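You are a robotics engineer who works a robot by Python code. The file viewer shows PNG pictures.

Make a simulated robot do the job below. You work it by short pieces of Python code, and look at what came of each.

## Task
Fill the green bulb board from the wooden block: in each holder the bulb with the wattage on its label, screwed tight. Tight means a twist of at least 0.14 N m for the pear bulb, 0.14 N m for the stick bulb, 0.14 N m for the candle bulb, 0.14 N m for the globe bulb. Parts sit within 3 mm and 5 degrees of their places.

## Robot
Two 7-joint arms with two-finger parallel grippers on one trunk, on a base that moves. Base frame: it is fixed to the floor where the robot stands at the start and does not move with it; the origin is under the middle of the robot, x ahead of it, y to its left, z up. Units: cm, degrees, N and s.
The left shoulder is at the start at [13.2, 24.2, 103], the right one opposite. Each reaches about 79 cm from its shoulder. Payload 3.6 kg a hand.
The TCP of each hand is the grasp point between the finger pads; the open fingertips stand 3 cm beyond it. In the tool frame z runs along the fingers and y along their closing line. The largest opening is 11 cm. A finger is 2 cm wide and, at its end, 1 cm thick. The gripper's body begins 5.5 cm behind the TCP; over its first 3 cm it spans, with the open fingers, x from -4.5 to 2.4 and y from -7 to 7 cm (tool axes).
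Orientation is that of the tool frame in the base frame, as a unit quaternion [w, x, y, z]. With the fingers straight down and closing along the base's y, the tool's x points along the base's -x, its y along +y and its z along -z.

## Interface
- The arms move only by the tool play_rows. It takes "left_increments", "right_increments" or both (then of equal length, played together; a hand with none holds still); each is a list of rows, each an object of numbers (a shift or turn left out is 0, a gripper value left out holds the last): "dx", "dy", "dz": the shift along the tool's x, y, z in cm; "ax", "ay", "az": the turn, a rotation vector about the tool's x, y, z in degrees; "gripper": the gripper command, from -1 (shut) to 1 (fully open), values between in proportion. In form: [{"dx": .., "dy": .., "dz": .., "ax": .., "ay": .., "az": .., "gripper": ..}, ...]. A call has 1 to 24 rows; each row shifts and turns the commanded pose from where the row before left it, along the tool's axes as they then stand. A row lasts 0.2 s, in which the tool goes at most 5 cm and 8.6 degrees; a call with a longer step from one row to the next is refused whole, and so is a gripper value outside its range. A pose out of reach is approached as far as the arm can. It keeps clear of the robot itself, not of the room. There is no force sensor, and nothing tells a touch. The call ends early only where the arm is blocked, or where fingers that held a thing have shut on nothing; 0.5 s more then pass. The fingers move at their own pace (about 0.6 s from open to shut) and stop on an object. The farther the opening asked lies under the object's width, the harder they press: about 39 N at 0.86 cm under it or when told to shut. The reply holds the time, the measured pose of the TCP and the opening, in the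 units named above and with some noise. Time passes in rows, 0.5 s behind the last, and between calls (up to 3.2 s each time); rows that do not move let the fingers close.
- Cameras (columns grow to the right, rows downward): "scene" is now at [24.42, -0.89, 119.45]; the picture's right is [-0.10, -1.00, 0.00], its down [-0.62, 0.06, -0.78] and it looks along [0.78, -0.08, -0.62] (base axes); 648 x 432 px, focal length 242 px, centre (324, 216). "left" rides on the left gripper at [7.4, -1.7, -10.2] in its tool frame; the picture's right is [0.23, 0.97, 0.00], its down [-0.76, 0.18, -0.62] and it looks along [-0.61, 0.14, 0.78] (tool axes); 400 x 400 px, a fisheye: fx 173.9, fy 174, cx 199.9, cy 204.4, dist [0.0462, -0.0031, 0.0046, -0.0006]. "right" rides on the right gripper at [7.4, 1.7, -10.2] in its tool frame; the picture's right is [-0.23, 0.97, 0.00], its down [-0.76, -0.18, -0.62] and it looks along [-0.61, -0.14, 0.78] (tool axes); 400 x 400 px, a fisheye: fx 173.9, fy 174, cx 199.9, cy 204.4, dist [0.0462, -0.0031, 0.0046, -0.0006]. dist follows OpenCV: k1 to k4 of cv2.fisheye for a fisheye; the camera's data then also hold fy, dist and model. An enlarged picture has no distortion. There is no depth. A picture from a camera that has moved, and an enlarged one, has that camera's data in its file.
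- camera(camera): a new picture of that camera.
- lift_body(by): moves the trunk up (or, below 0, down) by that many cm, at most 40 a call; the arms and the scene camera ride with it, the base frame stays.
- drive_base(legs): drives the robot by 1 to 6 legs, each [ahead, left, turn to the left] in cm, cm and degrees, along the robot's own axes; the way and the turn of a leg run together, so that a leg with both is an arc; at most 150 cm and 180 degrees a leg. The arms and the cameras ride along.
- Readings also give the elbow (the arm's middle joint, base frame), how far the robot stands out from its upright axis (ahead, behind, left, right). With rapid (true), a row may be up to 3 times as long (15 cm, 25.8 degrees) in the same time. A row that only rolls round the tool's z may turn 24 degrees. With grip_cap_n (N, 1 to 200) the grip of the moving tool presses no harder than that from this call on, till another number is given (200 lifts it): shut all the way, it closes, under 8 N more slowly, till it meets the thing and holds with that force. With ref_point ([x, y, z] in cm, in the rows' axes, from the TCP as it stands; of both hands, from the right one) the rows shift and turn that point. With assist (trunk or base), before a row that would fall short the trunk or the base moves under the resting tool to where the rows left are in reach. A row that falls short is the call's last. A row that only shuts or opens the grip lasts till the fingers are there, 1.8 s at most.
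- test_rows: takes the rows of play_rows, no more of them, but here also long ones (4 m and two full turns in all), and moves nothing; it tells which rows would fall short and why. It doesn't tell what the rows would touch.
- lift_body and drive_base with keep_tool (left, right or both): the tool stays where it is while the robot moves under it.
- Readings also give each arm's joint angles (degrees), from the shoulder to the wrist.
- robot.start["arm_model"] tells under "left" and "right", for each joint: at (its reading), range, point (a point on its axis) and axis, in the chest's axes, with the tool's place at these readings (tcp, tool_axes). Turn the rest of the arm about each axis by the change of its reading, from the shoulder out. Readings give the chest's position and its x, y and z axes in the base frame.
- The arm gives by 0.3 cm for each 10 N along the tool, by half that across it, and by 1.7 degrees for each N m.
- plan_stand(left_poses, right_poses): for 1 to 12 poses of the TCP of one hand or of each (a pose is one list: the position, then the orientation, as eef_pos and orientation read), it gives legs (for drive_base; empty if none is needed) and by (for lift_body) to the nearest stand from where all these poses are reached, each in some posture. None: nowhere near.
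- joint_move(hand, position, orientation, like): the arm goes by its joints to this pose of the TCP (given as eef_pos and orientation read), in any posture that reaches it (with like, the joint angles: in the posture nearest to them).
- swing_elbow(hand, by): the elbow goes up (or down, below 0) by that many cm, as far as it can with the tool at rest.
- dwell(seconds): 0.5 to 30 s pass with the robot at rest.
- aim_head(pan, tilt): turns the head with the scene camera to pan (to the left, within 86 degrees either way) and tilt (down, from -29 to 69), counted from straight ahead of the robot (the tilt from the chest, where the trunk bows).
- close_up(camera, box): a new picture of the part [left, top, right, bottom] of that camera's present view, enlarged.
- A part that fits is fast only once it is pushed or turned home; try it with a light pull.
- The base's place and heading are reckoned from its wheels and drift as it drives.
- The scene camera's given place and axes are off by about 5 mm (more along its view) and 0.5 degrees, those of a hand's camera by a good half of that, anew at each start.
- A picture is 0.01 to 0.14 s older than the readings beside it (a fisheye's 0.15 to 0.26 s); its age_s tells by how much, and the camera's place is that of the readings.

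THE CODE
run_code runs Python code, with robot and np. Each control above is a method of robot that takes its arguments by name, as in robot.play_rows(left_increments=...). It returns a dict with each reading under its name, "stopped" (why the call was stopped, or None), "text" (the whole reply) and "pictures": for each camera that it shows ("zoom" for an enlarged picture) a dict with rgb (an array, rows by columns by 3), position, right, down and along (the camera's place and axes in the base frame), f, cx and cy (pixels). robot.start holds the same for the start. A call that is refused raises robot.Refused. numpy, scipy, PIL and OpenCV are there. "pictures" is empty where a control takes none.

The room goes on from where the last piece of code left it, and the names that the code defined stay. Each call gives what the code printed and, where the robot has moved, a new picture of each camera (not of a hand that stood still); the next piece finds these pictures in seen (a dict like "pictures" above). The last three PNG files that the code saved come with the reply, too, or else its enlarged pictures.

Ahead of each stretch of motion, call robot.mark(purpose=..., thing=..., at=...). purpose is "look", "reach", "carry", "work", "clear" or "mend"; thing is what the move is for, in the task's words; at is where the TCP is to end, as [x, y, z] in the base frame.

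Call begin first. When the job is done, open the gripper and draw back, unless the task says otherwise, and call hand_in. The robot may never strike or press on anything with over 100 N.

Request:
begin()

```text
The code runs in /workdir/runs/start0.
time: 0.0
left_eef_pos: [49.75, 9.47, 106.25]
left_orientation: [0.0, -0.001, 1.0, -0.001]
left_grip_width: 11.0
left_joint angles: [144.0, 25.8, -96.0, 94.2, 163.9, -120.3, 110.0]
left_elbow: [37.43, 35.08, 120.41]
right_eef_pos: [34.49, -22.41, 105.83]
right_orientation: [0.0, 0.0, 1.0, 0.0]
right_grip_width: 11.01
right_joint angles: [135.8, 55.9, -69.2, 130.3, -103.5, 142.5, -150.5]
right_elbow: [30.19, -48.39, 113.12]
trunk travel left (down, up): [-15.0, 61.3]
robot x, y, heading: [0.19, -0.16, 0.1]
stands out: [55.3, 27.0, 41.6, 55.4]
chest position: [11.34, -0.1, 103.57]
chest axes: [[0.9496, 0.0, -0.3134], [0.0, 1.0, 0.0001], [0.3134, -0.0001, 0.9496]]
head pan, tilt: [-5.7, 38.3]
at 0 s; pictures: scene, right, left
```

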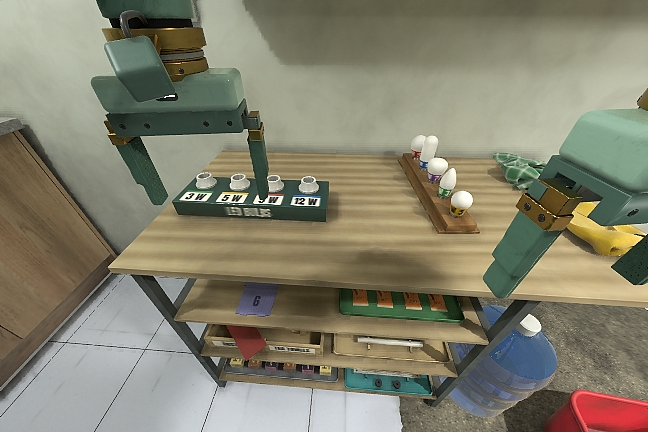

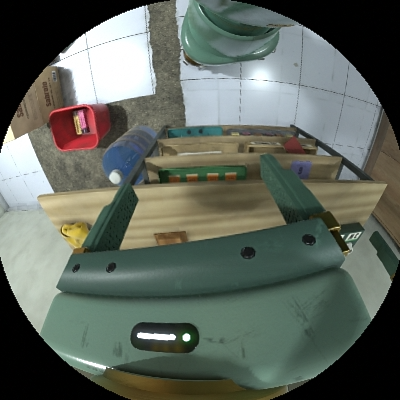

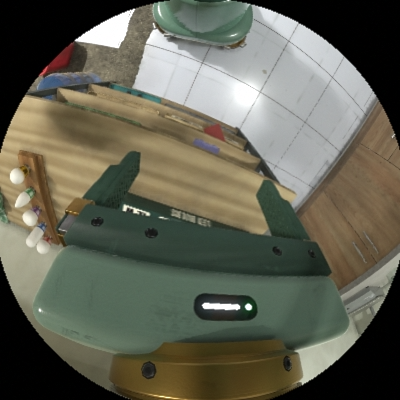

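```python
from PIL import Image
import json
print(robot.start.keys())
print(robot.start['arm_model'])
for k,p in robot.start['pictures'].items():
    print(k,{a:b for a,b in p.items() if a!='rgb'})
z1=robot.close_up(camera='scene',box=[165,150,340,240]); 
z2=robot.close_up(camera='scene',box=[385,120,500,240])
for n,z in (('a',z1),('b',z2)):
    p=z['pictures']['zoom']; print(p['rgb'].shape,{a:b for a,b in p.items() if a!='rgb'})
    Image.fromarray(p['rgb']).save(n+'.png')
```

```text
dict_keys(['stopped', 'text', 'time', 'left_eef_pos', 'left_orientation', 'left_grip_width', 'left_joint angles', 'left_elbow', 'right_eef_pos', 'right_orientation', 'right_grip_width', 'right_joint angles', 'right_elbow', 'trunk travel left (down, up)', 'robot x, y, heading', 'stands out', 'chest position', 'chest axes', 'head pan, tilt', 'pictures', 'arm_model'])
{'left': {'at': [144.0, 25.76, -96.04, 94.18, 163.86, -120.3, 109.98], 'range': [[-66.0, 170.0], [-23.0, 147.0], [-147.0, 147.0], [2.0, 144.0], [-164.0, 164.0], [-164.0, 164.0], [-172.0, 172.0]], 'point': [[1.93, 17.38, 0.01], [1.93, 24.18, 0.01], [6.88, 28.25, 6.83], [19.42, 35.13, 23.59], [23.79, 27.68, 27.93], [29.65, 9.56, 32.52], [31.38, 9.56, 27.29]], 'axis': [[0.0, -1.0, 0.0001], [-0.8094, 0.0001, 0.5873], [-0.5289, -0.4346, -0.7289], [0.778, 0.0947, -0.621], [-0.2995, 0.9249, -0.2341], [-0.9299, 0.2952, 0.2195], [-0.3137, 0.0002, 0.9495]], 'slides': [False, False, False, False, False, False, False], 'tcp': [35.61, 9.56, 14.47], 'tool_axes': [[-0.9495, -0.001, -0.3137], [-0.0009, 1.0, -0.0005], [0.3137, -0.0002, -0.9495]]}, 'right': {'at': [135.75, 55.93, -69.25, 130.34, -103.47, 142.5, -150.54], 'range': [[-66.0, 170.0], [-23.0, 147.0], [-147.0, 147.0], [2.0, 144.0], [-164.0, 164.0], [-164.0, 164.0], [-172.0, 172.0]], 'point':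 [[1.92, -17.36, 0.01], [1.92, -24.16, 0.01], [5.58, -31.92, 3.77], [14.94, -48.48, 14.88], [16.03, -40.71, 20.53], [15.35, -22.39, 27.41], [17.08, -22.39, 22.19]], 'axis': [[0.0, -1.0, 0.0001], [0.7168, -0.0001, -0.6973], [0.3906, -0.8284, 0.4016], [-0.8749, -0.1984, 0.4417], [-0.0347, 0.9355, 0.3515], [-0.2475, 0.754, -0.6084], [0.3133, 0.0, -0.9496]], 'slides': [False, False, False, False, False, False, False], 'tcp': [21.31, -22.39, 9.37], 'tool_axes': [[-0.9496, 0.0001, -0.3133], [0.0001, 1.0, 0.0], [0.3133, 0.0, -0.9496]]}}
scene {'position': array([ 24.42,  -0.89, 119.45]), 'right': array([-0.0994, -0.9951,  0.    ]), 'down': array([-0.6175,  0.0617, -0.7841]), 'along': array([ 0.7803, -0.0779, -0.6206]), 'f': 241.8, 'cx': 324.0, 'cy': 216.0, 'age_s': 0.041}
right {'position': array([ 27.16, -20.54, 116.01]), 'right': array([2.279e-01, 9.737e-01, 5.000e-04]), 'down': array([ 0.7624, -0.1788,  0.6218]), 'along': array([ 0.6056, -0.1413, -0.7831]), 'f': 173.9, 'cx': 199.9, 'cy': 204.4, 'fy': 174.0, 'dist': array([ 0.0462, -0.0031,  0.0046, -0.0006]), 'model': 'fisheye', 'age_s': 0.23}
left {'position': array([ 42.34,   7.97, 116.29]), 'right': array([-0.2304,  0.9731, -0.0017]), 'down': array([0.761 , 0.1813, 0.6228]), 'along': array([ 0.6064,  0.1421, -0.7823]), 'f': 173.9, 'cx': 199.9, 'cy': 204.4, 'fy': 174.0, 'dist': array([ 0.0462, -0.0031,  0.0046, -0.0006]), 'model': 'fisheye', 'age_s': 0.169}
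(432, 648, 3) {'position': array([ 24.42,  -0.89, 119.45]), 'right': array([-0.0994, -0.9951,  0.    ]), 'down': array([-0.6175,  0.0617, -0.7841]), 'along': array([ 0.7803, -0.0779, -0.6206]), 'f': 895.4, 'cx': 588.8, 'cy': 293.8, 'age_s': 0.041}
(432, 648, 3) {'position': array([ 24.42,  -0.89, 119.45]), 'right': array([-0.0994, -0.9951,  0.    ]), 'down': array([-0.6175,  0.0617, -0.7841]), 'along': array([ 0.7803, -0.0779, -0.6206]), 'f': 870.6, 'cx': -102.6, 'cy': 345.6, 'age_s': 0.041}
at 0 s; pictures: a.png, b.png
```

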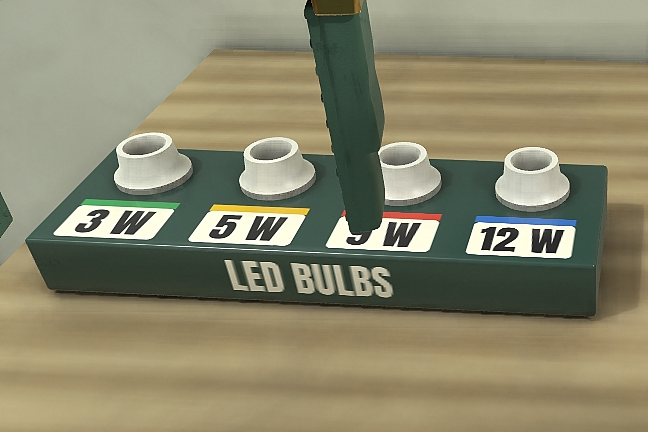

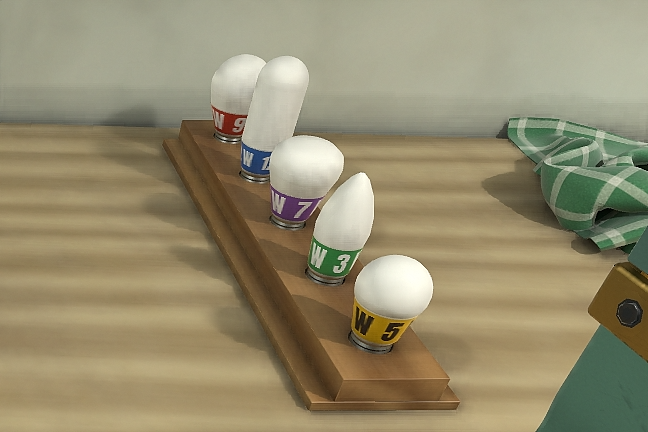

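```python
import cv2
from scipy.spatial.transform import Rotation as Rot
def zoom(cam,box,name=None):
    z=robot.close_up(camera=cam,box=box); p=z['pictures']['zoom']
    if name: Image.fromarray(p['rgb']).save(name+'.png')
    return p
def ray(p,u,v):
    if p.get('model')=='fisheye':
        K=np.array([[p['f'],0,p['cx']],[0,p['fy'],p['cy']],[0,0,1.]])
        x,y=cv2.fisheye.undistortPoints(np.array([[[u,v]]],float),K,np.array(p['dist']))[0,0]
    else:
        x,y=(u-p['cx'])/p['f'],(v-p['cy'])/p['f']
    d=x*np.array(p['right'])+y*np.array(p['down'])+np.array(p['along'])
    return np.array(p['position'],float),d/np.linalg.norm(d)
def proj(p,X):
    X=np.atleast_2d(X)-np.array(p['position'])
    c=np.stack([X@np.array(p['right']),X@np.array(p['down']),X@np.array(p['along'])],1)
    if p.get('model')=='fisheye':
        r=np.hypot(c[:,0],c[:,1]); th=np.arctan2(r,c[:,2]); k=p['dist']
        td=th*(1+k[0]*th**2+k[1]*th**4+k[2]*th**6+k[3]*th**8)
        return np.stack([p['cx']+p['f']*td*c[:,0]/r,p['cy']+p['fy']*td*c[:,1]/r],1)
    return np.stack([p['cx']+p['f']*c[:,0]/c[:,2],p['cy']+p['f']*c[:,1]/c[:,2]],1)
def onz(p,u,v,z):
    o,d=ray(p,u,v); return o+d*(z-o[2])/d[2]
def tri(rays):
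    A=np.zeros((3,3));b=np.zeros(3)
    for o,d in rays:
        M=np.eye(3)-np.outer(d,d);A+=M;b+=M@o
    X=np.linalg.solve(A,b)
    return X,[np.linalg.norm(np.cross(X-o,d)) for o,d in rays]
np.set_printoptions(precision=3,suppress=True)
S1=zoom('scene',[415,150,496,240],'s1')
L1=zoom('left',[0,140,75,260],'l1')
R1=zoom('right',[135,210,215,265],'r1')
for p in (S1,L1,R1): print(p['rgb'].shape,{a:b for a,b in p.items() if a!='rgb'})
```

```text
(432, 648, 3) {'position': array([ 24.42,  -0.89, 119.45]), 'right': array([-0.099, -0.995,  0.   ]), 'down': array([-0.618,  0.062, -0.784]), 'along': array([ 0.78 , -0.078, -0.621]), 'f': 1160.8, 'cx': -307.2, 'cy': 316.8, 'age_s': 0.041}
(400, 400, 3) {'position': array([ 42.34,   7.97, 116.29]), 'right': array([-0.23 ,  0.973, -0.002]), 'down': array([0.761, 0.181, 0.623]), 'along': array([ 0.606,  0.142, -0.782]), 'f': 93.2, 'cx': 199.8, 'cy': 199.8, 'age_s': 0.169}
(400, 400, 3) {'position': array([ 27.16, -20.54, 116.01]), 'right': array([0.228, 0.974, 0.001]), 'down': array([ 0.762, -0.179,  0.622]), 'along': array([ 0.606, -0.141, -0.783]), 'f': 809.9, 'cx': 326.6, 'cy': 34.2, 'age_s': 0.23}
at 0 s; pictures: s1.png, l1.png, r1.png
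```

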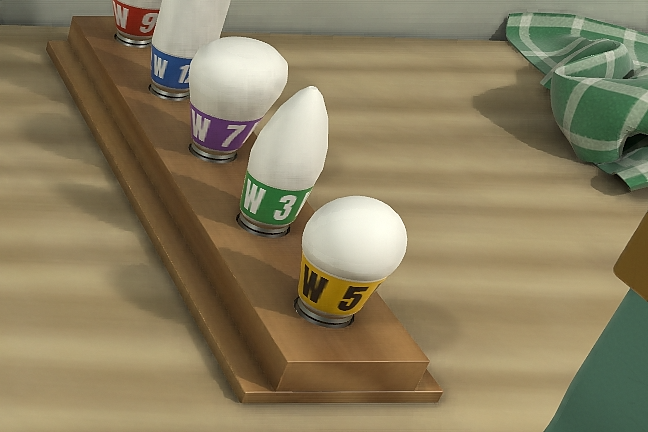

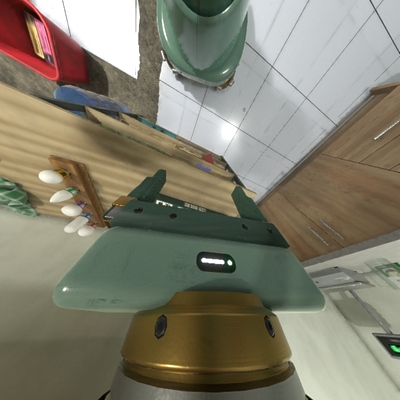

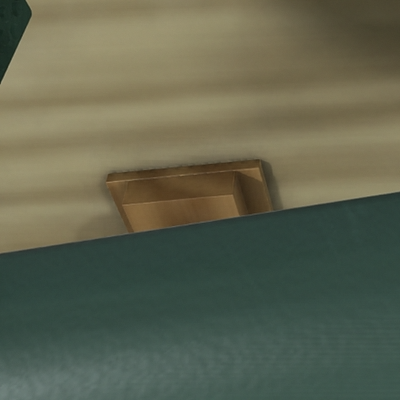

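```python
print(tri([ray(S1,243,403),ray(R1,261,159)]))
print(tri([ray(S1,440,402),ray(R1,108,174)]))
print(tri([ray(S1,287,361),ray(R1,234,194)]))
print(tri([ray(S1,429,361),ray(R1,122,204)]))
L2=zoom('left',[8,150,68,250],'l2')
print(L2['rgb'].shape,{a:b for a,b in L2.items() if a!='rgb'})
L0=robot.camera(camera='left')['pictures']['left']
Image.fromarray(L0['rgb'][130:270,0:100]).resize((600,840),Image.BICUBIC).save('l0.png')
S2=zoom('scene',[398,125,470,185],'s2')
```

```text
(array([ 66.607, -34.388,  77.658]), [np.float64(0.09055239100083173), np.float64(0.090552391000811)])
(array([ 66.73 , -45.973,  76.558]), [np.float64(0.09214867007414601), np.float64(0.09214867007413456)])
(array([ 67.024, -36.241,  80.067]), [np.float64(0.09277734492608841), np.float64(0.0927773449260695)])
(array([ 67.207, -44.535,  79.203]), [np.float64(0.09451282728559006), np.float64(0.09451282728559161)])
(400, 400, 3) {'position': array([ 42.34,   7.97, 116.29]), 'right': array([-0.23 ,  0.973, -0.002]), 'down': array([0.761, 0.181, 0.623]), 'along': array([ 0.606,  0.142, -0.782]), 'f': 423.9, 'cx': 780.1, 'cy': 218.9, 'age_s': 0.169}
at 0 s; pictures: l2.png, l0.png, s2.png
```

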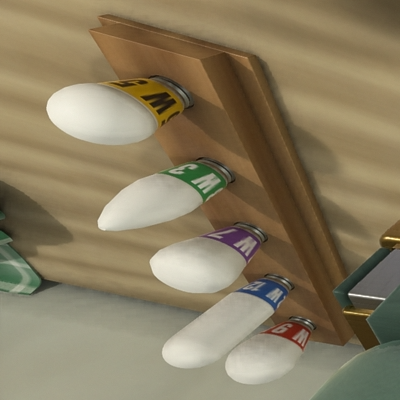

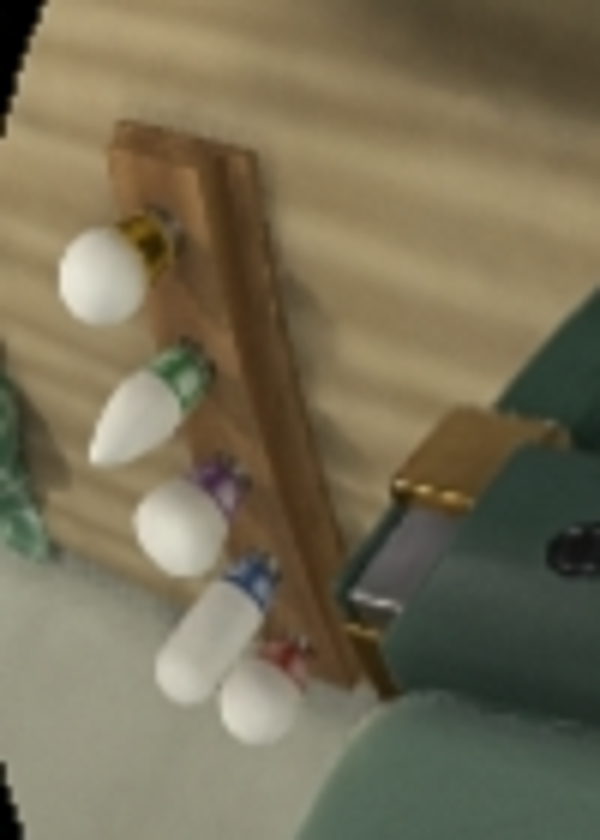

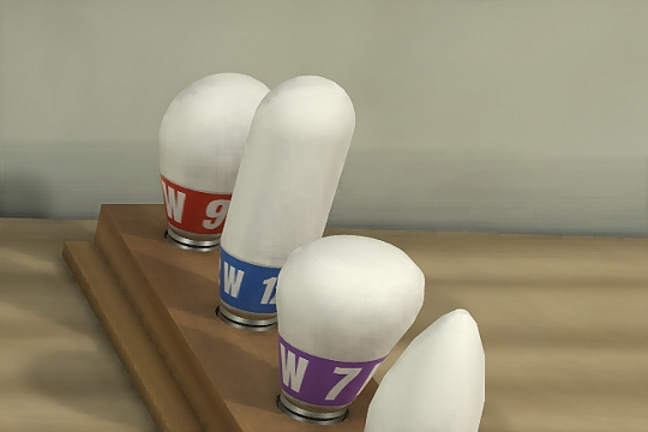

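```python
print('tip',tri([ray(S1,313,87),ray(L2,99,226)]))
print('NL top',tri([ray(S1,287,361),ray(L2,201,59)]),tri([ray(S1,287,361),ray(L2,201,59),ray(R1,234,194)]))
print('NR top',tri([ray(S1,429,361),ray(L2,90,29)]),tri([ray(S1,429,361),ray(L2,90,29),ray(R1,122,204)]))
print('NL bot',tri([ray(S1,243,403),ray(L2,255,55)]))
print('NR bot',tri([ray(S1,440,402),ray(L2,106,14)]))
print('globe',tri([ray(S1,354.5,238),ray(L2,104,114)]))
print('far',tri([ray(S2,63,242),ray(L2,353,335)]))
S0=robot.start['pictures']['scene']
for z in (76,77,78):
    print(z,[onz(S0,*uv,z) for uv in [(108,267),(222,151),(500,292),(178,214),(326,221)]])
A1=zoom('scene',[168,160,258,220],'a1');A2=zoom('scene',[250,165,340,225],'a2')
L3=zoom('left',[110,180,230,250],'l3')
```

```text
tip (array([ 73.666, -36.915,  92.211]), [np.float64(0.24282071598026655), np.float64(0.242820715980292)])
NL top (array([ 62.934, -32.756,  83.675]), [np.float64(0.2537142254260561), np.float64(0.25371422542604527)]) (array([ 64.385, -34.787,  82.093]), [np.float64(0.6187544436827723), np.float64(0.577929954543033), np.float64(0.49392318821619563)])
NR top (array([ 62.334, -39.485,  83.606]), [np.float64(0.25707481656315895), np.float64(0.257074816563158)]) (array([ 63.851, -42.046,  81.915]), [np.float64(0.6989971062112056), np.float64(0.6098723517472299), np.float64(0.5691120274596876)])
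NL bot (array([ 63.233, -31.619,  80.883]), [np.float64(0.20613106890712482), np.float64(0.20613106890713795)])
NR bot (array([ 62.275, -41.15 ,  80.962]), [np.float64(0.19584962221684415), np.float64(0.19584962221683508)])
globe (array([ 66.329, -36.405,  88.102]), [np.float64(0.262079984984174), np.float64(0.2620799849841959)])
far (array([ 96.253, -32.638,  84.755]), [np.float64(0.11306983837073725), np.float64(0.11306983837074512)])
76 [array([65.265, 44.664, 76.   ]), array([129.194,  33.597,  76.   ]), array([ 50.171, -40.119,  76.   ]), array([84.236, 36.074, 76.   ]), array([76.733, -6.68 , 76.   ])]
77 [array([64.325, 43.615, 77.   ]), array([126.782,  32.803,  77.   ]), array([ 49.578, -39.216,  77.   ]), array([82.859, 35.223, 77.   ]), array([75.529, -6.546, 77.   ])]
78 [array([63.385, 42.567, 78.   ]), array([124.371,  32.01 ,  78.   ]), array([ 48.986, -38.313,  78.   ]), array([81.482, 34.372, 78.   ]), array([74.325, -6.413, 78.   ])]
at 0 s; pictures: a1.png, a2.png, l3.png
```

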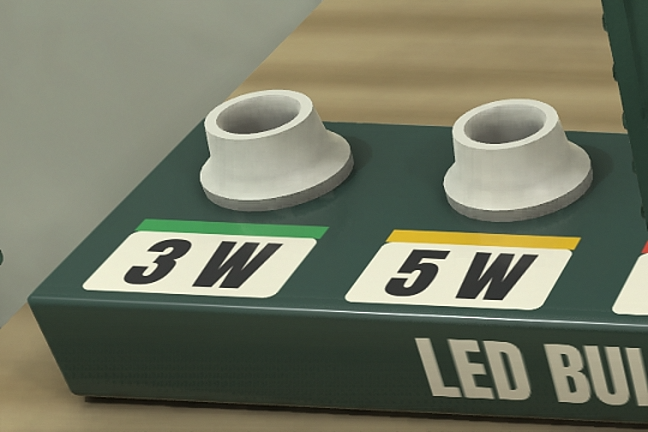

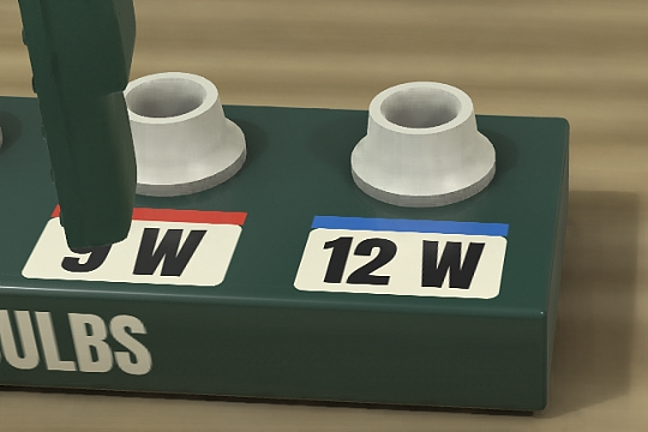

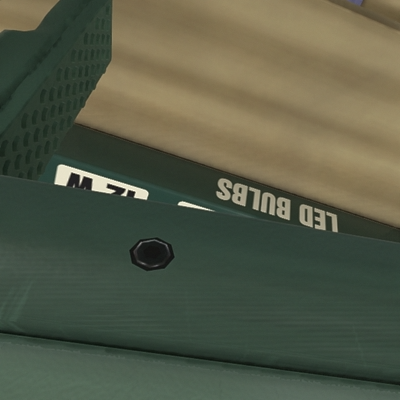

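```python
R0=robot.camera(camera='right')['pictures']['right']
def sheet(ps,name,cols=2):
    w=max(p['rgb'].shape[1] for p in ps);h=max(p['rgb'].shape[0] for p in ps)
    rows=(len(ps)+cols-1)//cols
    im=np.zeros((rows*h,cols*w,3),np.uint8)
    for i,p in enumerate(ps):
        a=p['rgb'];im[(i//cols)*h:(i//cols)*h+a.shape[0],(i%cols)*w:(i%cols)*w+a.shape[1]]=a
    Image.fromarray(im).save(name+'.png')
Image.fromarray(R0['rgb']).resize((1200,1200),Image.BICUBIC).save('r0.png')
Image.fromarray(L0['rgb']).resize((1200,1200),Image.BICUBIC).save('l0.png')
Image.fromarray(S0['rgb']).resize((1296,864),Image.BICUBIC).save('s0.png')
```

```text
at 0 s; pictures: r0.png, l0.png, s0.png
```

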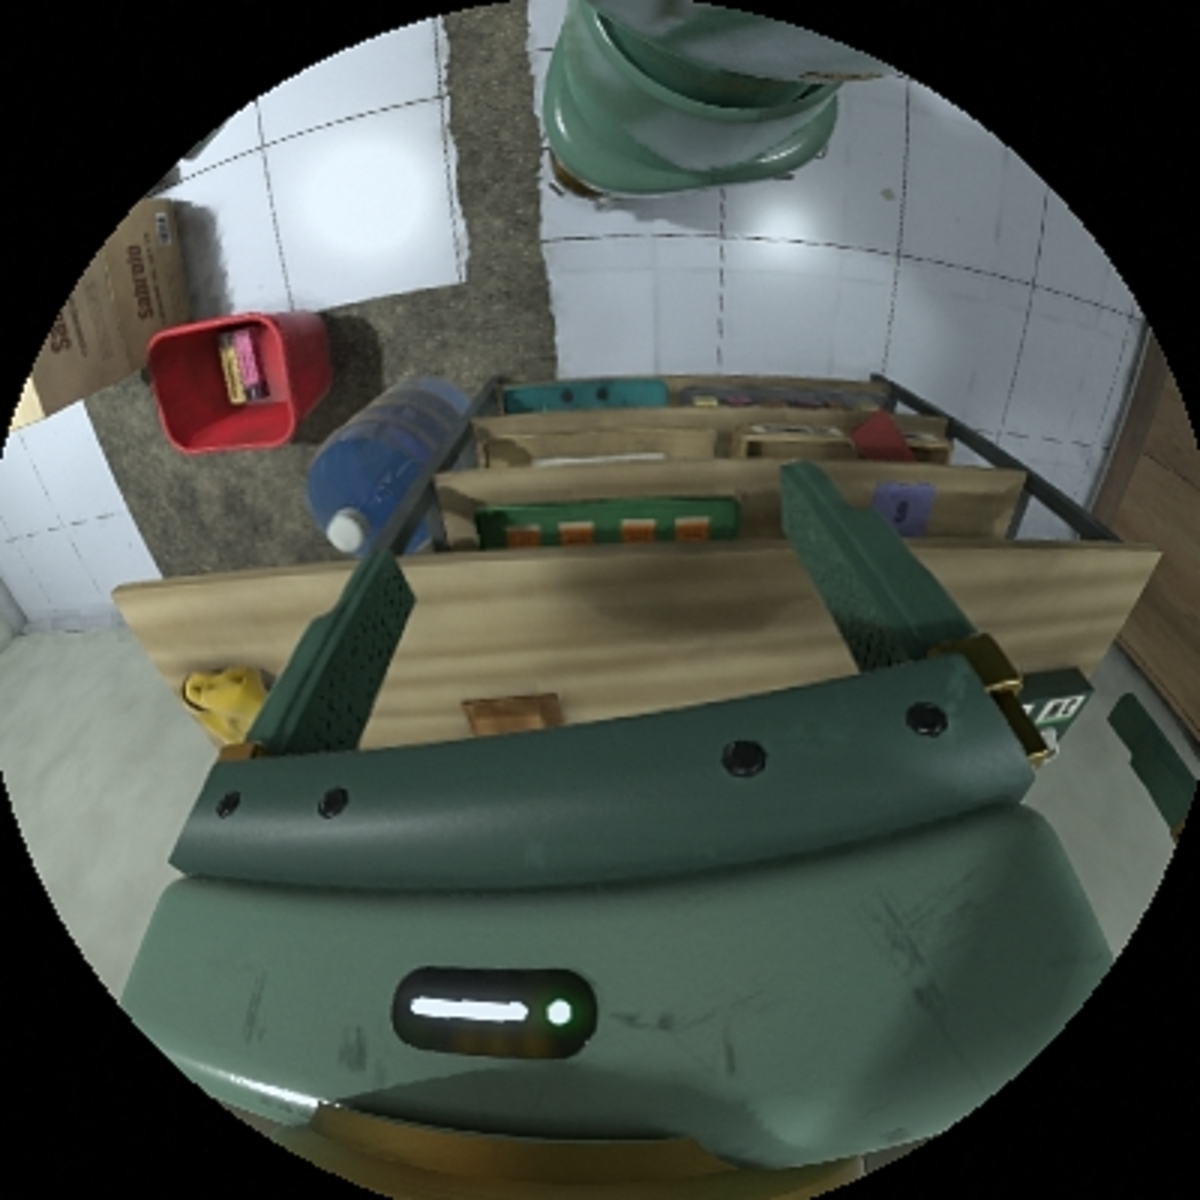

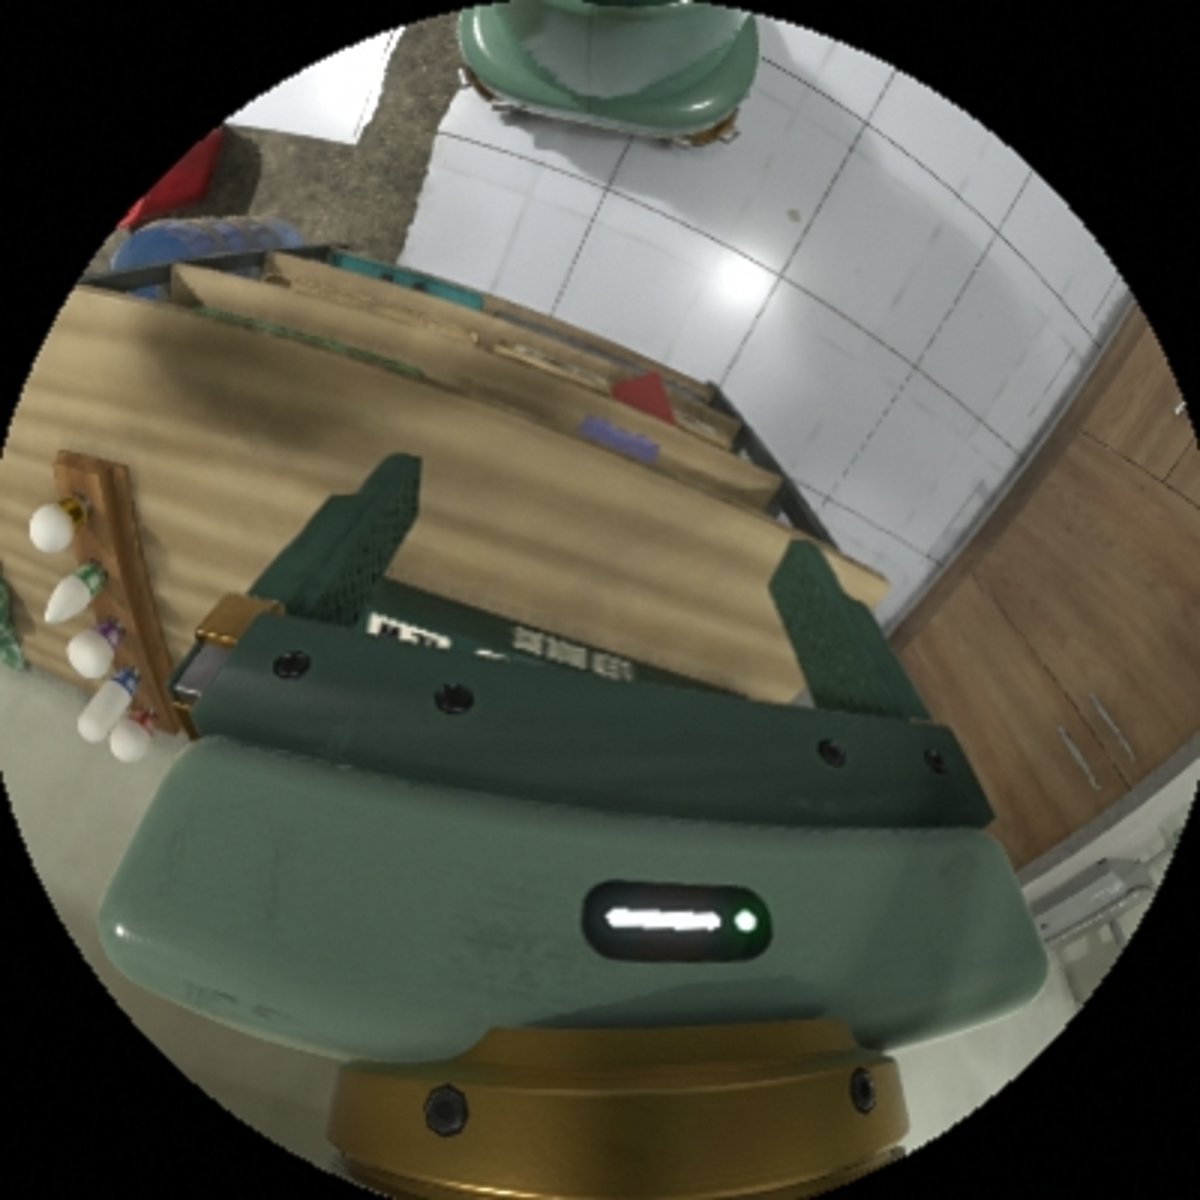

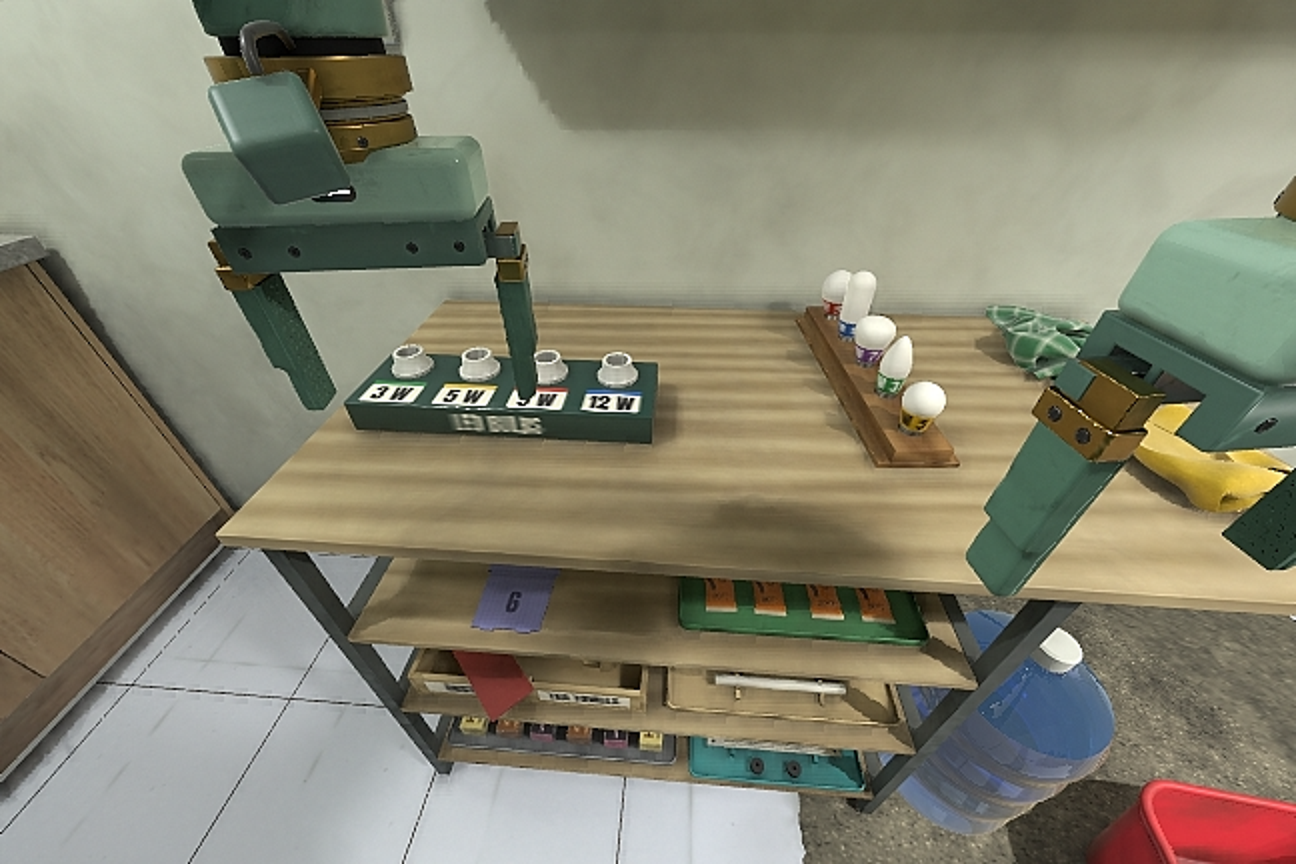

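```python
R2=zoom('right',[335,215,372,260]);R3=zoom('right',[365,170,392,200]);L4=zoom('left',[265,165,332,232]);L5=zoom('left',[115,180,182,247])
sheet([R2,R3,L4,L5],'sh')
S3=zoom('scene',[90,240,198,312]);S4=zoom('scene',[200,180,308,252])
sheet([S3,S4],'sh2')
```

```text
at 0 s; pictures: sh.png, sh2.png
```

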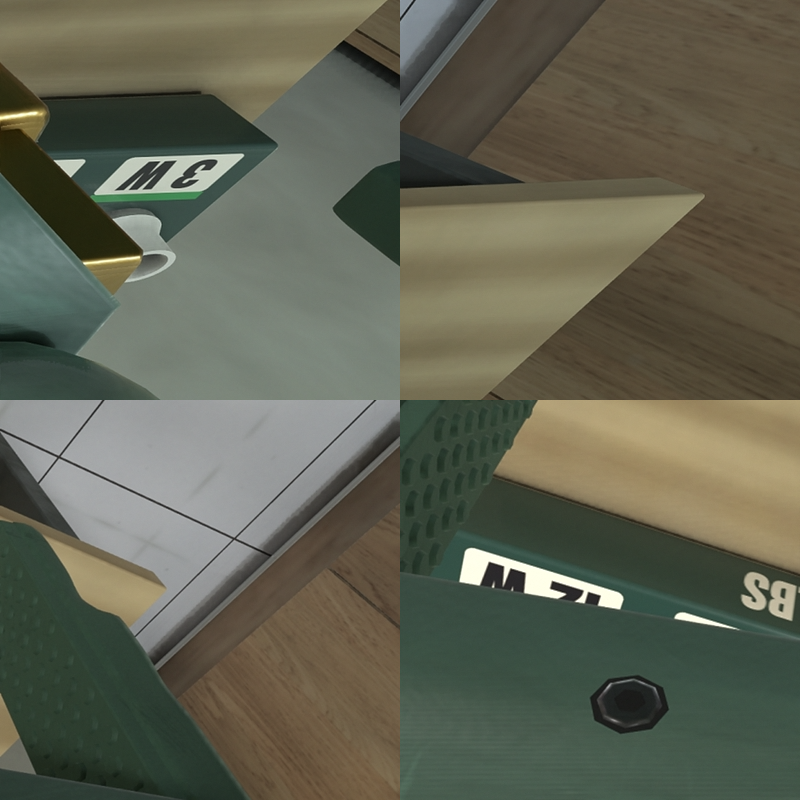

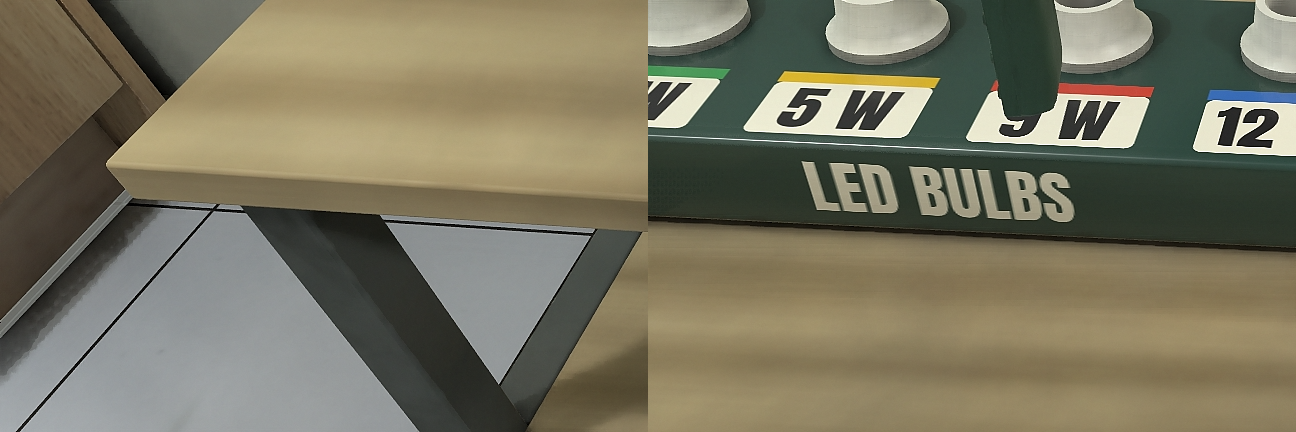

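```python
from scipy.optimize import least_squares
CAL={'scene':np.zeros(6),'left':np.zeros(6),'right':np.zeros(6)}
def corr(p,c):
    M=np.stack([p['right'],p['down'],p['along']],1).astype(float)
    U,_,Vt=np.linalg.svd(M);M=U@Vt
    q=dict(p);q['position']=np.array(p['position'])+M@c[:3]
    M2=M@Rot.from_rotvec(np.radians(c[3:])).as_matrix()
    q['right'],q['down'],q['along']=M2.T
    return q
for p in (S0,S1,S2,S3,S4,A1,A2): p['cam']='scene'
for p in (L0,L2,L3,L4,L5): p['cam']='left'
for p in (R0,R1,R2,R3): p['cam']='right'
OBS={
'tc':[(S3,107,164),(L4,166,187),(R3,304,196)],
'fA':[(L0,607/3,189/3),(R0,722/3,236/3)],
'fB':[(L0,781/3,276/3),(R0,898/3,254/3)],
'fC':[(L0,915/3,367/3),(R0,1034/3,286/3)],
'fD':[(S0,145,349),(L4,59,458-400)],
'fE':[(S0,133/2,685/2),(L4,235,139)],
'tip':[(S1,313,87),(L2,99,226)],
'NLt':[(S1,287,361),(L2,201,59),(R1,234,194)],
'NRt':[(S1,429,361),(L2,90,29),(R1,122,204)],
'NLb':[(S1,243,403),(L2,255,55),(R1,261,159)],
'NRb':[(S1,440,402),(L2,106,14),(R1,108,174)],
'far':[(S2,63,242),(L2,353,335)],
'bTL':[(A1,28,299),(R2,277,146)],
'g1':[(A1,144,219),(R2,195,200)],
'g2':[(A1,330,227),(R2,94,201)],
'Ltop':[(S4,154,162),(L3,337,231)],
'W12':[(A2,474,288),(L5,85,164)],
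'sc1':[(S0,245/2,253/2),(L0,936/3,761/3)],
'sc2':[(S0,293/2,251/2),(L0,831/3,752/3)],
'sc3':[(S0,412/2,247/2),(L0,453/3,698/3)],
'sc4':[(S0,459/2,246/2),(L0,292/3,664/3)],
}
def BA(OBS,extra=None,verbose=True):
    names=list(OBS);cams=list(CAL)
    X0=[tri([ray(corr(p,CAL[p['cam']]),u,v) for p,u,v in OBS[n]])[0] for n in names]
    x0=np.concatenate([np.concatenate([CAL[c] for c in cams]),np.ravel(X0)])
    sig=np.array([.4,.4,.7,.4,.4,.4]+[.22,.22,.35,.22,.22,.22]*2)
    def f(x,rep=False):
        C={c:x[6*i:6*i+6] for i,c in enumerate(cams)};P=dict(zip(names,x[18:].reshape(-1,3)))
        r=list(x[:18]/sig);cache={}
        for n in names:
            e=[]
            for p,u,v in OBS[n]:
                if id(p) not in cache: cache[id(p)]=corr(p,C[p['cam']])
                d=(proj(cache[id(p)],P[n])[0]-(u,v))/(0.5 if p['f']<300 else 1.5);r+=list(d);e+=list(d)
            if rep: print(n,P[n],np.round(e,1))
        if extra: r+=extra(P)
        return np.array(r)
    s=least_squares(f,x0,loss='soft_l1',f_scale=2)
    if verbose: f(s.x,True)
    cov=np.linalg.inv(s.jac.T@s.jac);sd=np.sqrt(np.diag(cov))
    return {c:s.x[6*i:6*i+6] for i,c in enumerate(cams)},dict(zip(names,s.x[18:].reshape(-1,3))),dict(zip(names,sd[18:].reshape(-1,3))),sd[:18].reshape(3,6)
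def ex(P):
    return [P[k][2]/0.1 for k in P if k in('fA','fB','fC','fD','fE')]+[(P['tc'][2]-P['NLb'][2])/.15,(P['NRb'][2]-P['NLb'][2])/.1,(P['NRt'][2]-P['NLt'][2])/.1]+[(P[k][2]-P['g1'][2])/.1 for k in('g2','bTL','W12')]
C,P,SD,sdc=BA(OBS,ex);print(C,SD['tc'],SD['tip'],sdc)
```

```text
tc [60.919 40.143 80.07 ] [ 0.4 -0.1  0.2  0.3  0.2 -0.4]
fA [28.059  5.352 -0.004] [-0.1 -0.7  0.3  0.6]
fB [35.073 44.754 -0.004] [ 0.1 -0.7  0.2  0.7]
fC [42.4   84.229  0.002] [ 0.5  0.  -0.6  0.1]
fD [82.114 77.177  0.003] [0.3 0.4 0.3 0.5]
fE [ 89.113 116.193   0.003] [-0.5  0.3 -0.9  0.3]
tip [ 74.732 -38.743  91.615] [-0.1  0.5 -0.3  0.6]
NLt [ 63.639 -34.5    82.729] [ 0.2  0.6 -0.1  0.9  0.1 -0. ]
NRt [ 62.984 -41.484  82.704] [ 0.5  0.4 -0.3  0.8  0.9 -0. ]
NLb [ 63.672 -33.014  80.115] [-0.6 -0.  -0.2 -0.1 -0.6 -0.1]
NRb [ 62.745 -42.971  80.125] [ 0.2 -0.2  0.2 -0.1 -0.  -0.2]
far [ 96.847 -33.747  84.192] [ 0.2 -0.9  1.  -3.2]
bTL [77.401 31.797 84.669] [ 0.5 -0.3  0.8 -0.2]
g1 [82.275 29.453 84.738] [ 0.3 -0.3  0.5 -0.3]
g2 [80.582 22.354 84.944] [-1.4  0.7 -4.2  0.7]
Ltop [73.45  17.794 84.787] [-0.1  0.1 -0.4  0.1]
W12 [72.244 -4.124 84.697] [-0.2 -0.6 -0.2 -0.6]
sc1 [ 47.14   14.361 112.628] [-0.5 -0.4 -0.4 -0.2]
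sc2 [ 47.166  12.309 112.618] [0.8 0.2 0.5 0.1]
sc3 [ 47.15    7.213 112.637] [-0.1  0.2 -0.1  0. ]
sc4 [ 47.166   5.138 112.618] [-0.  0. -0.  0.]
{'scene': array([ 0.319,  0.164, -0.655, -0.101,  0.168,  0.059]), 'left': array([-0.091,  0.273, -0.292,  0.254, -0.185, -0.073]), 'right': array([ 0.132, -0.224,  0.354, -0.026,  0.287,  0.001])} [0.361 0.45  0.363] [0.528 0.462 0.364] [[0.202 0.204 0.275 0.187 0.186 0.136]
 [0.191 0.208 0.273 0.185 0.162 0.156]
 [0.213 0.192 0.293 0.17  0.198 0.141]]
at 0 s; pictures: none, as the robot has not moved
```

```python
del OBS['far']; del OBS['g2']
def ex(P):
    return [P[k][2]/0.1 for k in P if k in('fA','fB','fC','fD','fE')]+[(P['tc'][2]-P['NLb'][2])/.15,(P['NRb'][2]-P['NLb'][2])/.1,(P['NRt'][2]-P['NLt'][2])/.1]+[(P[k][2]-P['g1'][2])/.1 for k in('bTL','W12')]
OBS['Ltop']=[(S4,168,209),(L3,332,214)]
C,P,SD,sdc=BA(OBS,ex);CAL.update(C);print(C)
cc=lambda p:corr(p,CAL[p['cam']])
def circfit(p,pts,z):
    Q=np.array([onz(p,u,v,z)[:2] for u,v in pts])
    s=least_squares(lambda x:np.linalg.norm(Q-x[:2],axis=1)-x[2],[*Q.mean(0),2]);return s.x
zb=P['g1'][2]
# 12W holder
print('flange bottom',circfit(cc(A2),[(352,175),(375,197),(422,207),(470,199),(494,178)],zb))
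for z in (87,87.5,88,88.5):
    print(z,circfit(cc(A2),[(369,106),(422,81),(475,106),(422,134),(385,125),(462,124)],z),circfit(cc(A2),[(381,105),(422,87),(463,106),(422,128)],z))
zk=P['NLt'][2]
print('holes',[onz(cc(S1),*uv,zk) for uv in [(324,308),(263,222),(213,150),(170,90),(134,38)]])
print('far top',onz(cc(S2),102,204,zk),'far plinth',onz(cc(S2),63,242,P['NLb'][2]+.8))
```

```text
tc [60.938 40.106 80.047] [ 0.2  0.1 -0.1  0.4  0.3 -0.2]
fA [28.092  5.261 -0.005] [-0.1 -0.9  0.4  0.8]
fB [35.104 44.652 -0.005] [ 0.  -0.8  0.3  0.8]
fC [42.428 84.098  0.002] [ 0.4  0.  -0.5  0.1]
fD [82.118 77.12   0.002] [0.3 0.3 0.2 0.4]
fE [ 89.107 116.116   0.003] [-0.6  0.3 -1.   0.2]
tip [ 74.814 -38.838  91.585] [-0.1  0.3 -0.2  0.3]
NLt [ 63.689 -34.568  82.698] [ 0.1  0.5 -0.   0.7 -0.  -0. ]
NRt [ 63.042 -41.57   82.67 ] [ 0.5  0.2 -0.3  0.6  0.8 -0. ]
NLb [ 63.722 -33.082  80.08 ] [-0.7 -0.1 -0.1 -0.4 -0.7 -0. ]
NRb [ 62.806 -43.065  80.083] [ 0.1 -0.4  0.3 -0.3 -0.  -0.2]
bTL [77.536 31.84  84.566] [ 0.1 -0.1  0.1 -0.1]
g1 [82.51  29.548 84.579] [-0.3 -0.1 -0.5 -0.3]
Ltop [74.164 17.985 81.852] [ 0.6 -0.3  2.2 -0.4]
W12 [72.427 -4.191 84.557] [-0.  -0.5  0.1 -0.5]
sc1 [ 47.094  14.275 112.653] [-0.6 -0.4 -0.4 -0.3]
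sc2 [ 47.126  12.241 112.639] [0.6 0.1 0.4 0.1]
sc3 [ 47.142   7.174 112.639] [-0.3  0.4 -0.1  0.1]
sc4 [ 47.16    5.101 112.62 ] [-0.1  0.2 -0.1  0.1]
{'scene': array([ 0.34 ,  0.132, -0.632, -0.13 ,  0.189,  0.06 ]), 'left': array([-0.128,  0.254, -0.3  ,  0.211, -0.174, -0.127]), 'right': array([ 0.179, -0.229,  0.297, -0.036,  0.199, -0.007])}
flange bottom [80.337 -2.945  2.764]
87 [80.683 -2.96   1.948] [80.646 -2.92   1.522]
87.5 [79.814 -2.933  1.919] [79.778 -2.893  1.499]
88 [78.946 -2.905  1.889] [78.91  -2.867  1.475]
88.5 [78.077 -2.878  1.859] [78.042 -2.84   1.452]
holes [array([ 67.57 , -38.612,  82.698]), array([ 75.518, -39.339,  82.698]), array([ 83.555, -40.141,  82.698]), array([ 91.532, -40.846,  82.698]), array([ 99.638, -41.656,  82.698])]
far top [103.828 -38.556  82.698] far plinth [103.464 -36.745  80.88 ]
at 0 s; pictures: none, as the robot has not moved
```

```python
B={'globe':np.array([67.57,-38.61]),'candle':np.array([75.52,-39.34]),'seven':np.array([83.55,-40.14]),'stick':np.array([91.53,-40.85]),'pear':np.array([99.6,-41.65])}
sil={'globe':(S1,[(302,240),(310,217),(330,201),(358,196),(385,205),(402,223),(407,243),(402,263),(388,278),(374,295),(358,312),(300,270),(298,295)]),
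'candle':(S1,[(313,86),(300,92),(280,111),(262,133),(251,153),(246,175),(240,208),(322,97),(327,120),(328,145),(323,168),(313,188),(293,222)]),
'stick':(S2,[(307,75),(280,82),(260,102),(250,130),(236,180),(222,237),(219,280),(335,83),(352,103),(355,125),(345,160),(325,235)]),
'pear':(S2,[(228,72),(200,79),(175,98),(162,125),(159,150),(161,178),(165,220),(255,78),(269,89)]),
'seven':(S2,[(345,235),(310,242),(287,260),(277,290),(278,335),(281,385),(385,241),(412,260),(425,285),(419,312),(392,348)])}
zs=np.arange(83,96,.5)
print(zs)
for k,(p,pts) in sil.items():
    q=cc(p);print(k,np.round([min(np.linalg.norm(onz(q,u,v,z)[:2]-B[k]) for u,v in pts) for z in zs],2))
zr=87.2
H={12:circfit(cc(A2),[(369,106),(422,81),(475,106),(422,134),(385,125),(462,124)],zr),
 9:circfit(cc(A2),[(170,72),(218,95),(165,123),(135,78),(200,115)],zr),
 5:circfit(cc(A1),[(452,129),(512,98),(558,118),(500,150),(470,107),(540,141)],zr),
 3:circfit(cc(A1),[(204,124),(272,89),(313,106),(245,140),(230,98),(290,129)],zr)}
print(H)
qd=[0,0,1,0]
allp=[[*B[k],z,*qd] for k in ('globe','pear') for z in (88,100)]+[[*H[k][:2],z,*qd] for k in (3,12) for z in (90,100)]
print(robot.plan_stand(right_poses=allp))
for b,h in (('globe',5),('candle',3),('stick',12),('pear',9)):
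    print(b,robot.plan_stand(right_poses=[[*B[b],88,*qd],[*B[b],98,*qd],[*H[h][:2],90,*qd],[*H[h][:2],98,*qd]])['text'])
print([onz(cc(S0),*uv,80.05) for uv in [(108,267),(222,151),(500,292),(640,301)]])
print('base',[onz(cc(L0),u/3,v/3,z) for u,v,z in [(660,140,5),(500,108,5),(735,135,3),(465,85,3)]], 'legs',[onz(cc(S0),u/2,v/2,0) for u,v in [(443,773),(865,812)]])
```

```text
[83.  83.5 84.  84.5 85.  85.5 86.  86.5 87.  87.5 88.  88.5 89.  89.5
 90.  90.5 91.  91.5 92.  92.5 93.  93.5 94.  94.5 95.  95.5]
globe [ 1.36  1.58  1.86  1.71  1.93  2.08  2.16  2.21  2.4   2.19  2.01  1.61
  0.84  0.64  1.37  2.27  3.19  4.13  5.07  6.01  6.95  7.9   8.84  9.79
 10.73 11.68]
candle [1.44 1.49 1.98 2.27 1.77 1.69 1.95 1.84 1.87 1.93 1.6  1.77 1.55 1.11
 1.46 0.83 0.63 0.5  1.63 2.76 3.89 5.02 6.15 7.28 8.4  9.53]
stick [2.93 2.1  1.62 1.8  2.52 2.45 1.97 2.12 2.15 2.43 2.83 2.13 2.06 2.68
 2.3  2.06 1.97 2.33 2.02 1.85 1.44 0.55 1.12 2.6  4.09 5.59]
pear [ 1.73  1.55  2.15  3.1   2.4   2.16  2.6   2.64  2.61  2.98  2.67  3.
  2.56  2.42  1.8   1.03  0.62  2.03  3.5   4.98  6.47  7.95  9.44 10.92
 12.41 13.89]
seven [ 1.52  1.46  1.96  2.74  2.31  2.08  2.19  2.48  2.76  2.62  2.79  2.62
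  2.43  1.75  0.85  0.98  2.02  3.19  4.37  5.57  6.77  7.97  9.17 10.38
 11.58 12.79]
{12: array([80.335, -2.949,  1.936]), 9: array([82.004,  6.571,  1.953]), 5: array([83.677, 15.976,  2.008]), 3: array([85.37 , 25.394,  1.966])}
{'stopped': None, 'text': 'legs: None\nby: None', 'legs': None, 'by': None, 'pictures': {}}
globe legs: [[30.0, 22.5, 0.0]]
by: 0.0
candle legs: [[30.0, 15.0, 0.0], [0.0, 0.0, 15.0]]
by: 0.0
stick legs: [[22.5, -15.0, 0.0], [0.0, 0.0, 30.0]]
by: 0.0
pear legs: [[22.5, -22.5, 0.0], [0.0, 0.0, 60.0]]
by: 0.0
[array([61.037, 40.142, 80.05 ]), array([118.906,  29.779,  80.05 ]), array([ 47.11, -37.1 ,  80.05]), array([ 42.718, -61.37 ,  80.05 ])]
base [array([16.857, 12.684,  5.   ]), array([ 16.774, -17.813,   5.   ]), array([10.838, 26.26 ,  3.   ]), array([ 12.356, -26.018,   3.   ])] legs [array([63.095, 38.066,  0.   ]), array([ 47.623, -47.443,  -0.   ])]
at 0 s; pictures: scene
```

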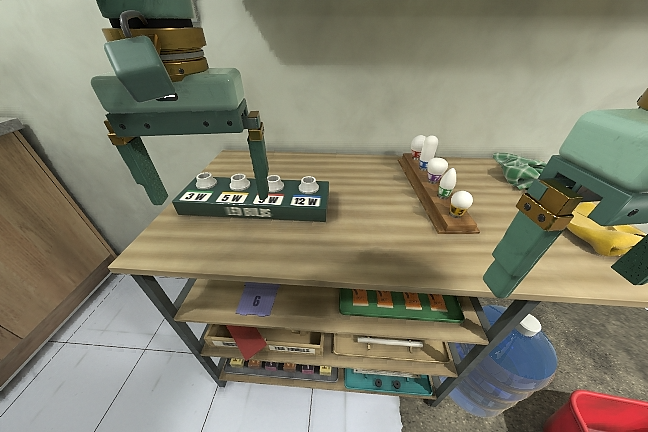

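```python
AM=robot.start['arm_model']
def fk(hand,q,all=False):
    m=AM[hand];R=np.eye(3);t=np.zeros(3);pts=[]
    for i in range(7):
        a=np.array(m['axis'][i]);a=a/np.linalg.norm(a);p=np.array(m['point'][i])
        pts.append(R@p+t)
        Ri=Rot.from_rotvec(a*np.radians(q[i]-m['at'][i])).as_matrix()
        t=R@(p-Ri@p)+t;R=R@Ri
    out=(R@np.array(m['tcp'])+t,R@np.array(m['tool_axes']).T)
    return out+(np.array(pts),) if all else out
Rz=lambda d:Rot.from_euler('z',d,degrees=True).as_matrix()
DOWN=np.diag([-1.,1,-1])
Rd=lambda yaw:Rz(yaw)@DOWN
CH0=np.array(robot.start['chest axes']).T;CP0=np.array([11.15,0.04,103.57])
def chest(stand): return Rz(stand[2])@CP0+[stand[0],stand[1],0],Rz(stand[2])@CH0
def ik(hand,pos,R,ch,q0):
    cp,cR=ch;pl=cR.T@(np.array(pos)-cp);Rl=cR.T@R
    lo,hi=np.array(AM[hand]['range']).T.copy();lo[6]=-720;hi[6]=720
    q0=np.clip(q0,lo+.1,hi-.1)
    def f(q):
        p,Rq=fk(hand,q);return np.concatenate([p-pl,Rot.from_matrix(Rq@Rl.T).as_rotvec()*30,(q-q0)*0.002*np.array([1,1,1,1,1,1,0])])
    s=least_squares(f,q0,bounds=(lo,hi),max_nfev=60)
    return s.x,np.linalg.norm(s.fun[:6]),(cR@fk(hand,s.x,True)[2].T).T+cp
n_=np.array([.984,-.177]);l_=np.array([.177,.984])
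def st(t,s,h): return [*(t*n_+s*l_),h-10.2]
q0=np.array(AM['right']['at'])
for name,S,items in (('A',st(28,30,0),[(B['globe'],88),(B['globe'],100),(B['candle'],87),(B['candle'],100),(H[5][:2],91),(H[3][:2],91),(H[3][:2],103)]),
               ('A2',st(24,27,20),[(B['globe'],88),(B['globe'],100),(B['candle'],87),(B['candle'],100),(H[5][:2],91),(H[3][:2],91),(H[3][:2],103)]),
               ('B',st(24,-4,35),[(B['stick'],91),(B['stick'],100),(B['pear'],88.5),(B['pear'],96),(H[12][:2],95),(H[9][:2],92),(H[9][:2],103)])):
    ch=chest(S);print(name,S)
    for xy,z in items:
        q,e,pts=ik('right',[*xy,z],Rd(0),ch,q0);print(np.round(xy),z,np.round(q),round(e,2),'elbow',np.round(pts[3]),'reach',round(np.linalg.norm(pts[5]-pts[1]),1))
zoom('left',[130,0,270,70],'t1');zoom('right',[160,0,300,80],'t2');
```

```text
A [np.float64(32.862), np.float64(24.564), -10.2]
[ 68. -39.] 88 [ 115.   89.  -90.   93. -130.  120. -227.] 0.0 elbow [ 39. -33. 103.] reach 45.6
[ 68. -39.] 100 [ 139.   82.  -95.   85. -154.  156. -253.] 0.0 elbow [ 42. -33. 106.] reach 48.2
[ 76. -39.] 87 [ 112.   74.  -89.   75. -129.  116. -227.] 0.0 elbow [ 48. -32. 104.] reach 51.1
[ 76. -39.] 100 [ 136.   67.  -99.   66. -142.  141. -246.] 0.0 elbow [ 50. -31. 109.] reach 53.4
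[84. 16.] 91 [ 115.   11.  -86.   91. -123.  118. -149.] 0.0 elbow [ 71. -10. 107.] reach 46.3
[85. 25.] 91 [ 116.   -7.  -87.   72. -122.  116. -150.] 0.0 elbow [ 72.  -0. 107.] reach 52.0
[85. 25.] 103 [ 131.  -10.  -84.   60. -117.  128. -163.] 0.0 elbow [ 70.   2. 115.] reach 54.9
A2 [np.float64(28.395), np.float64(22.32), 9.8]
[ 68. -39.] 88 [ 115.  114.  -86.   93. -136.  125. -235.] 0.0 elbow [ 40. -30. 102.] reach 45.4
[ 68. -39.] 100 [  90.  111.  -51.   86. -146.  149. -253.] 0.0 elbow [ 42. -30. 108.] reach 48.0
[ 76. -39.] 87 [ 115.  100.  -90.   78. -133.  120. -233.] 0.0 elbow [ 48. -30. 103.] reach 50.3
[ 76. -39.] 100 [  51.  100.  -14.   69. -147.  145. -253.] 0.01 elbow [ 50. -30. 108.] reach 52.7
[84. 16.] 91 [ 114.   37.  -85.  103. -124.  120. -144.] 0.0 elbow [ 74. -11. 106.] reach 41.9
[85. 25.] 91 [ 115.   20.  -86.   87. -124.  118. -143.] 0.0 elbow [ 76.  -2. 107.] reach 47.6
[85. 25.] 103 [ 129.   16.  -86.   77. -120.  131. -155.] 0.0 elbow [ 75.  -0. 114.] reach 50.7
B [np.float64(22.908), np.float64(-8.184), 24.8]
[ 92. -41.] 91 [ 119.   81.  -89.   79. -135.  126. -202.] 0.0 elbow [ 64. -49. 104.] reach 49.9
[ 92. -41.] 100 [ 139.   76.  -99.   72. -149.  147. -219.] 0.0 elbow [ 66. -48. 108.] reach 52.0
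[100. -42.] 88.5 [ 115.   64.  -91.   46. -131.  117. -213.] 0.0 elbow [ 71. -42. 105.] reach 57.5
[100. -42.] 96 [ 127.   59.  -98.   38. -137.  129. -223.] 0.0 elbow [ 71. -40. 109.] reach 58.6
[80. -3.] 95 [ 120.   41.  -85.  100. -123.  125. -139.] 0.0 elbow [ 75. -31. 108.] reach 43.1
[82.  7.] 92 [ 116.   24.  -87.   82. -125.  120. -138.] 0.0 elbow [ 76. -21. 107.] reach 49.2
[82.  7.] 103 [ 129.   20.  -88.   71. -122.  132. -150.] 0.0 elbow [ 74. -20. 114.] reach 52.1
at 0 s; pictures: t1.png, t2.png
```

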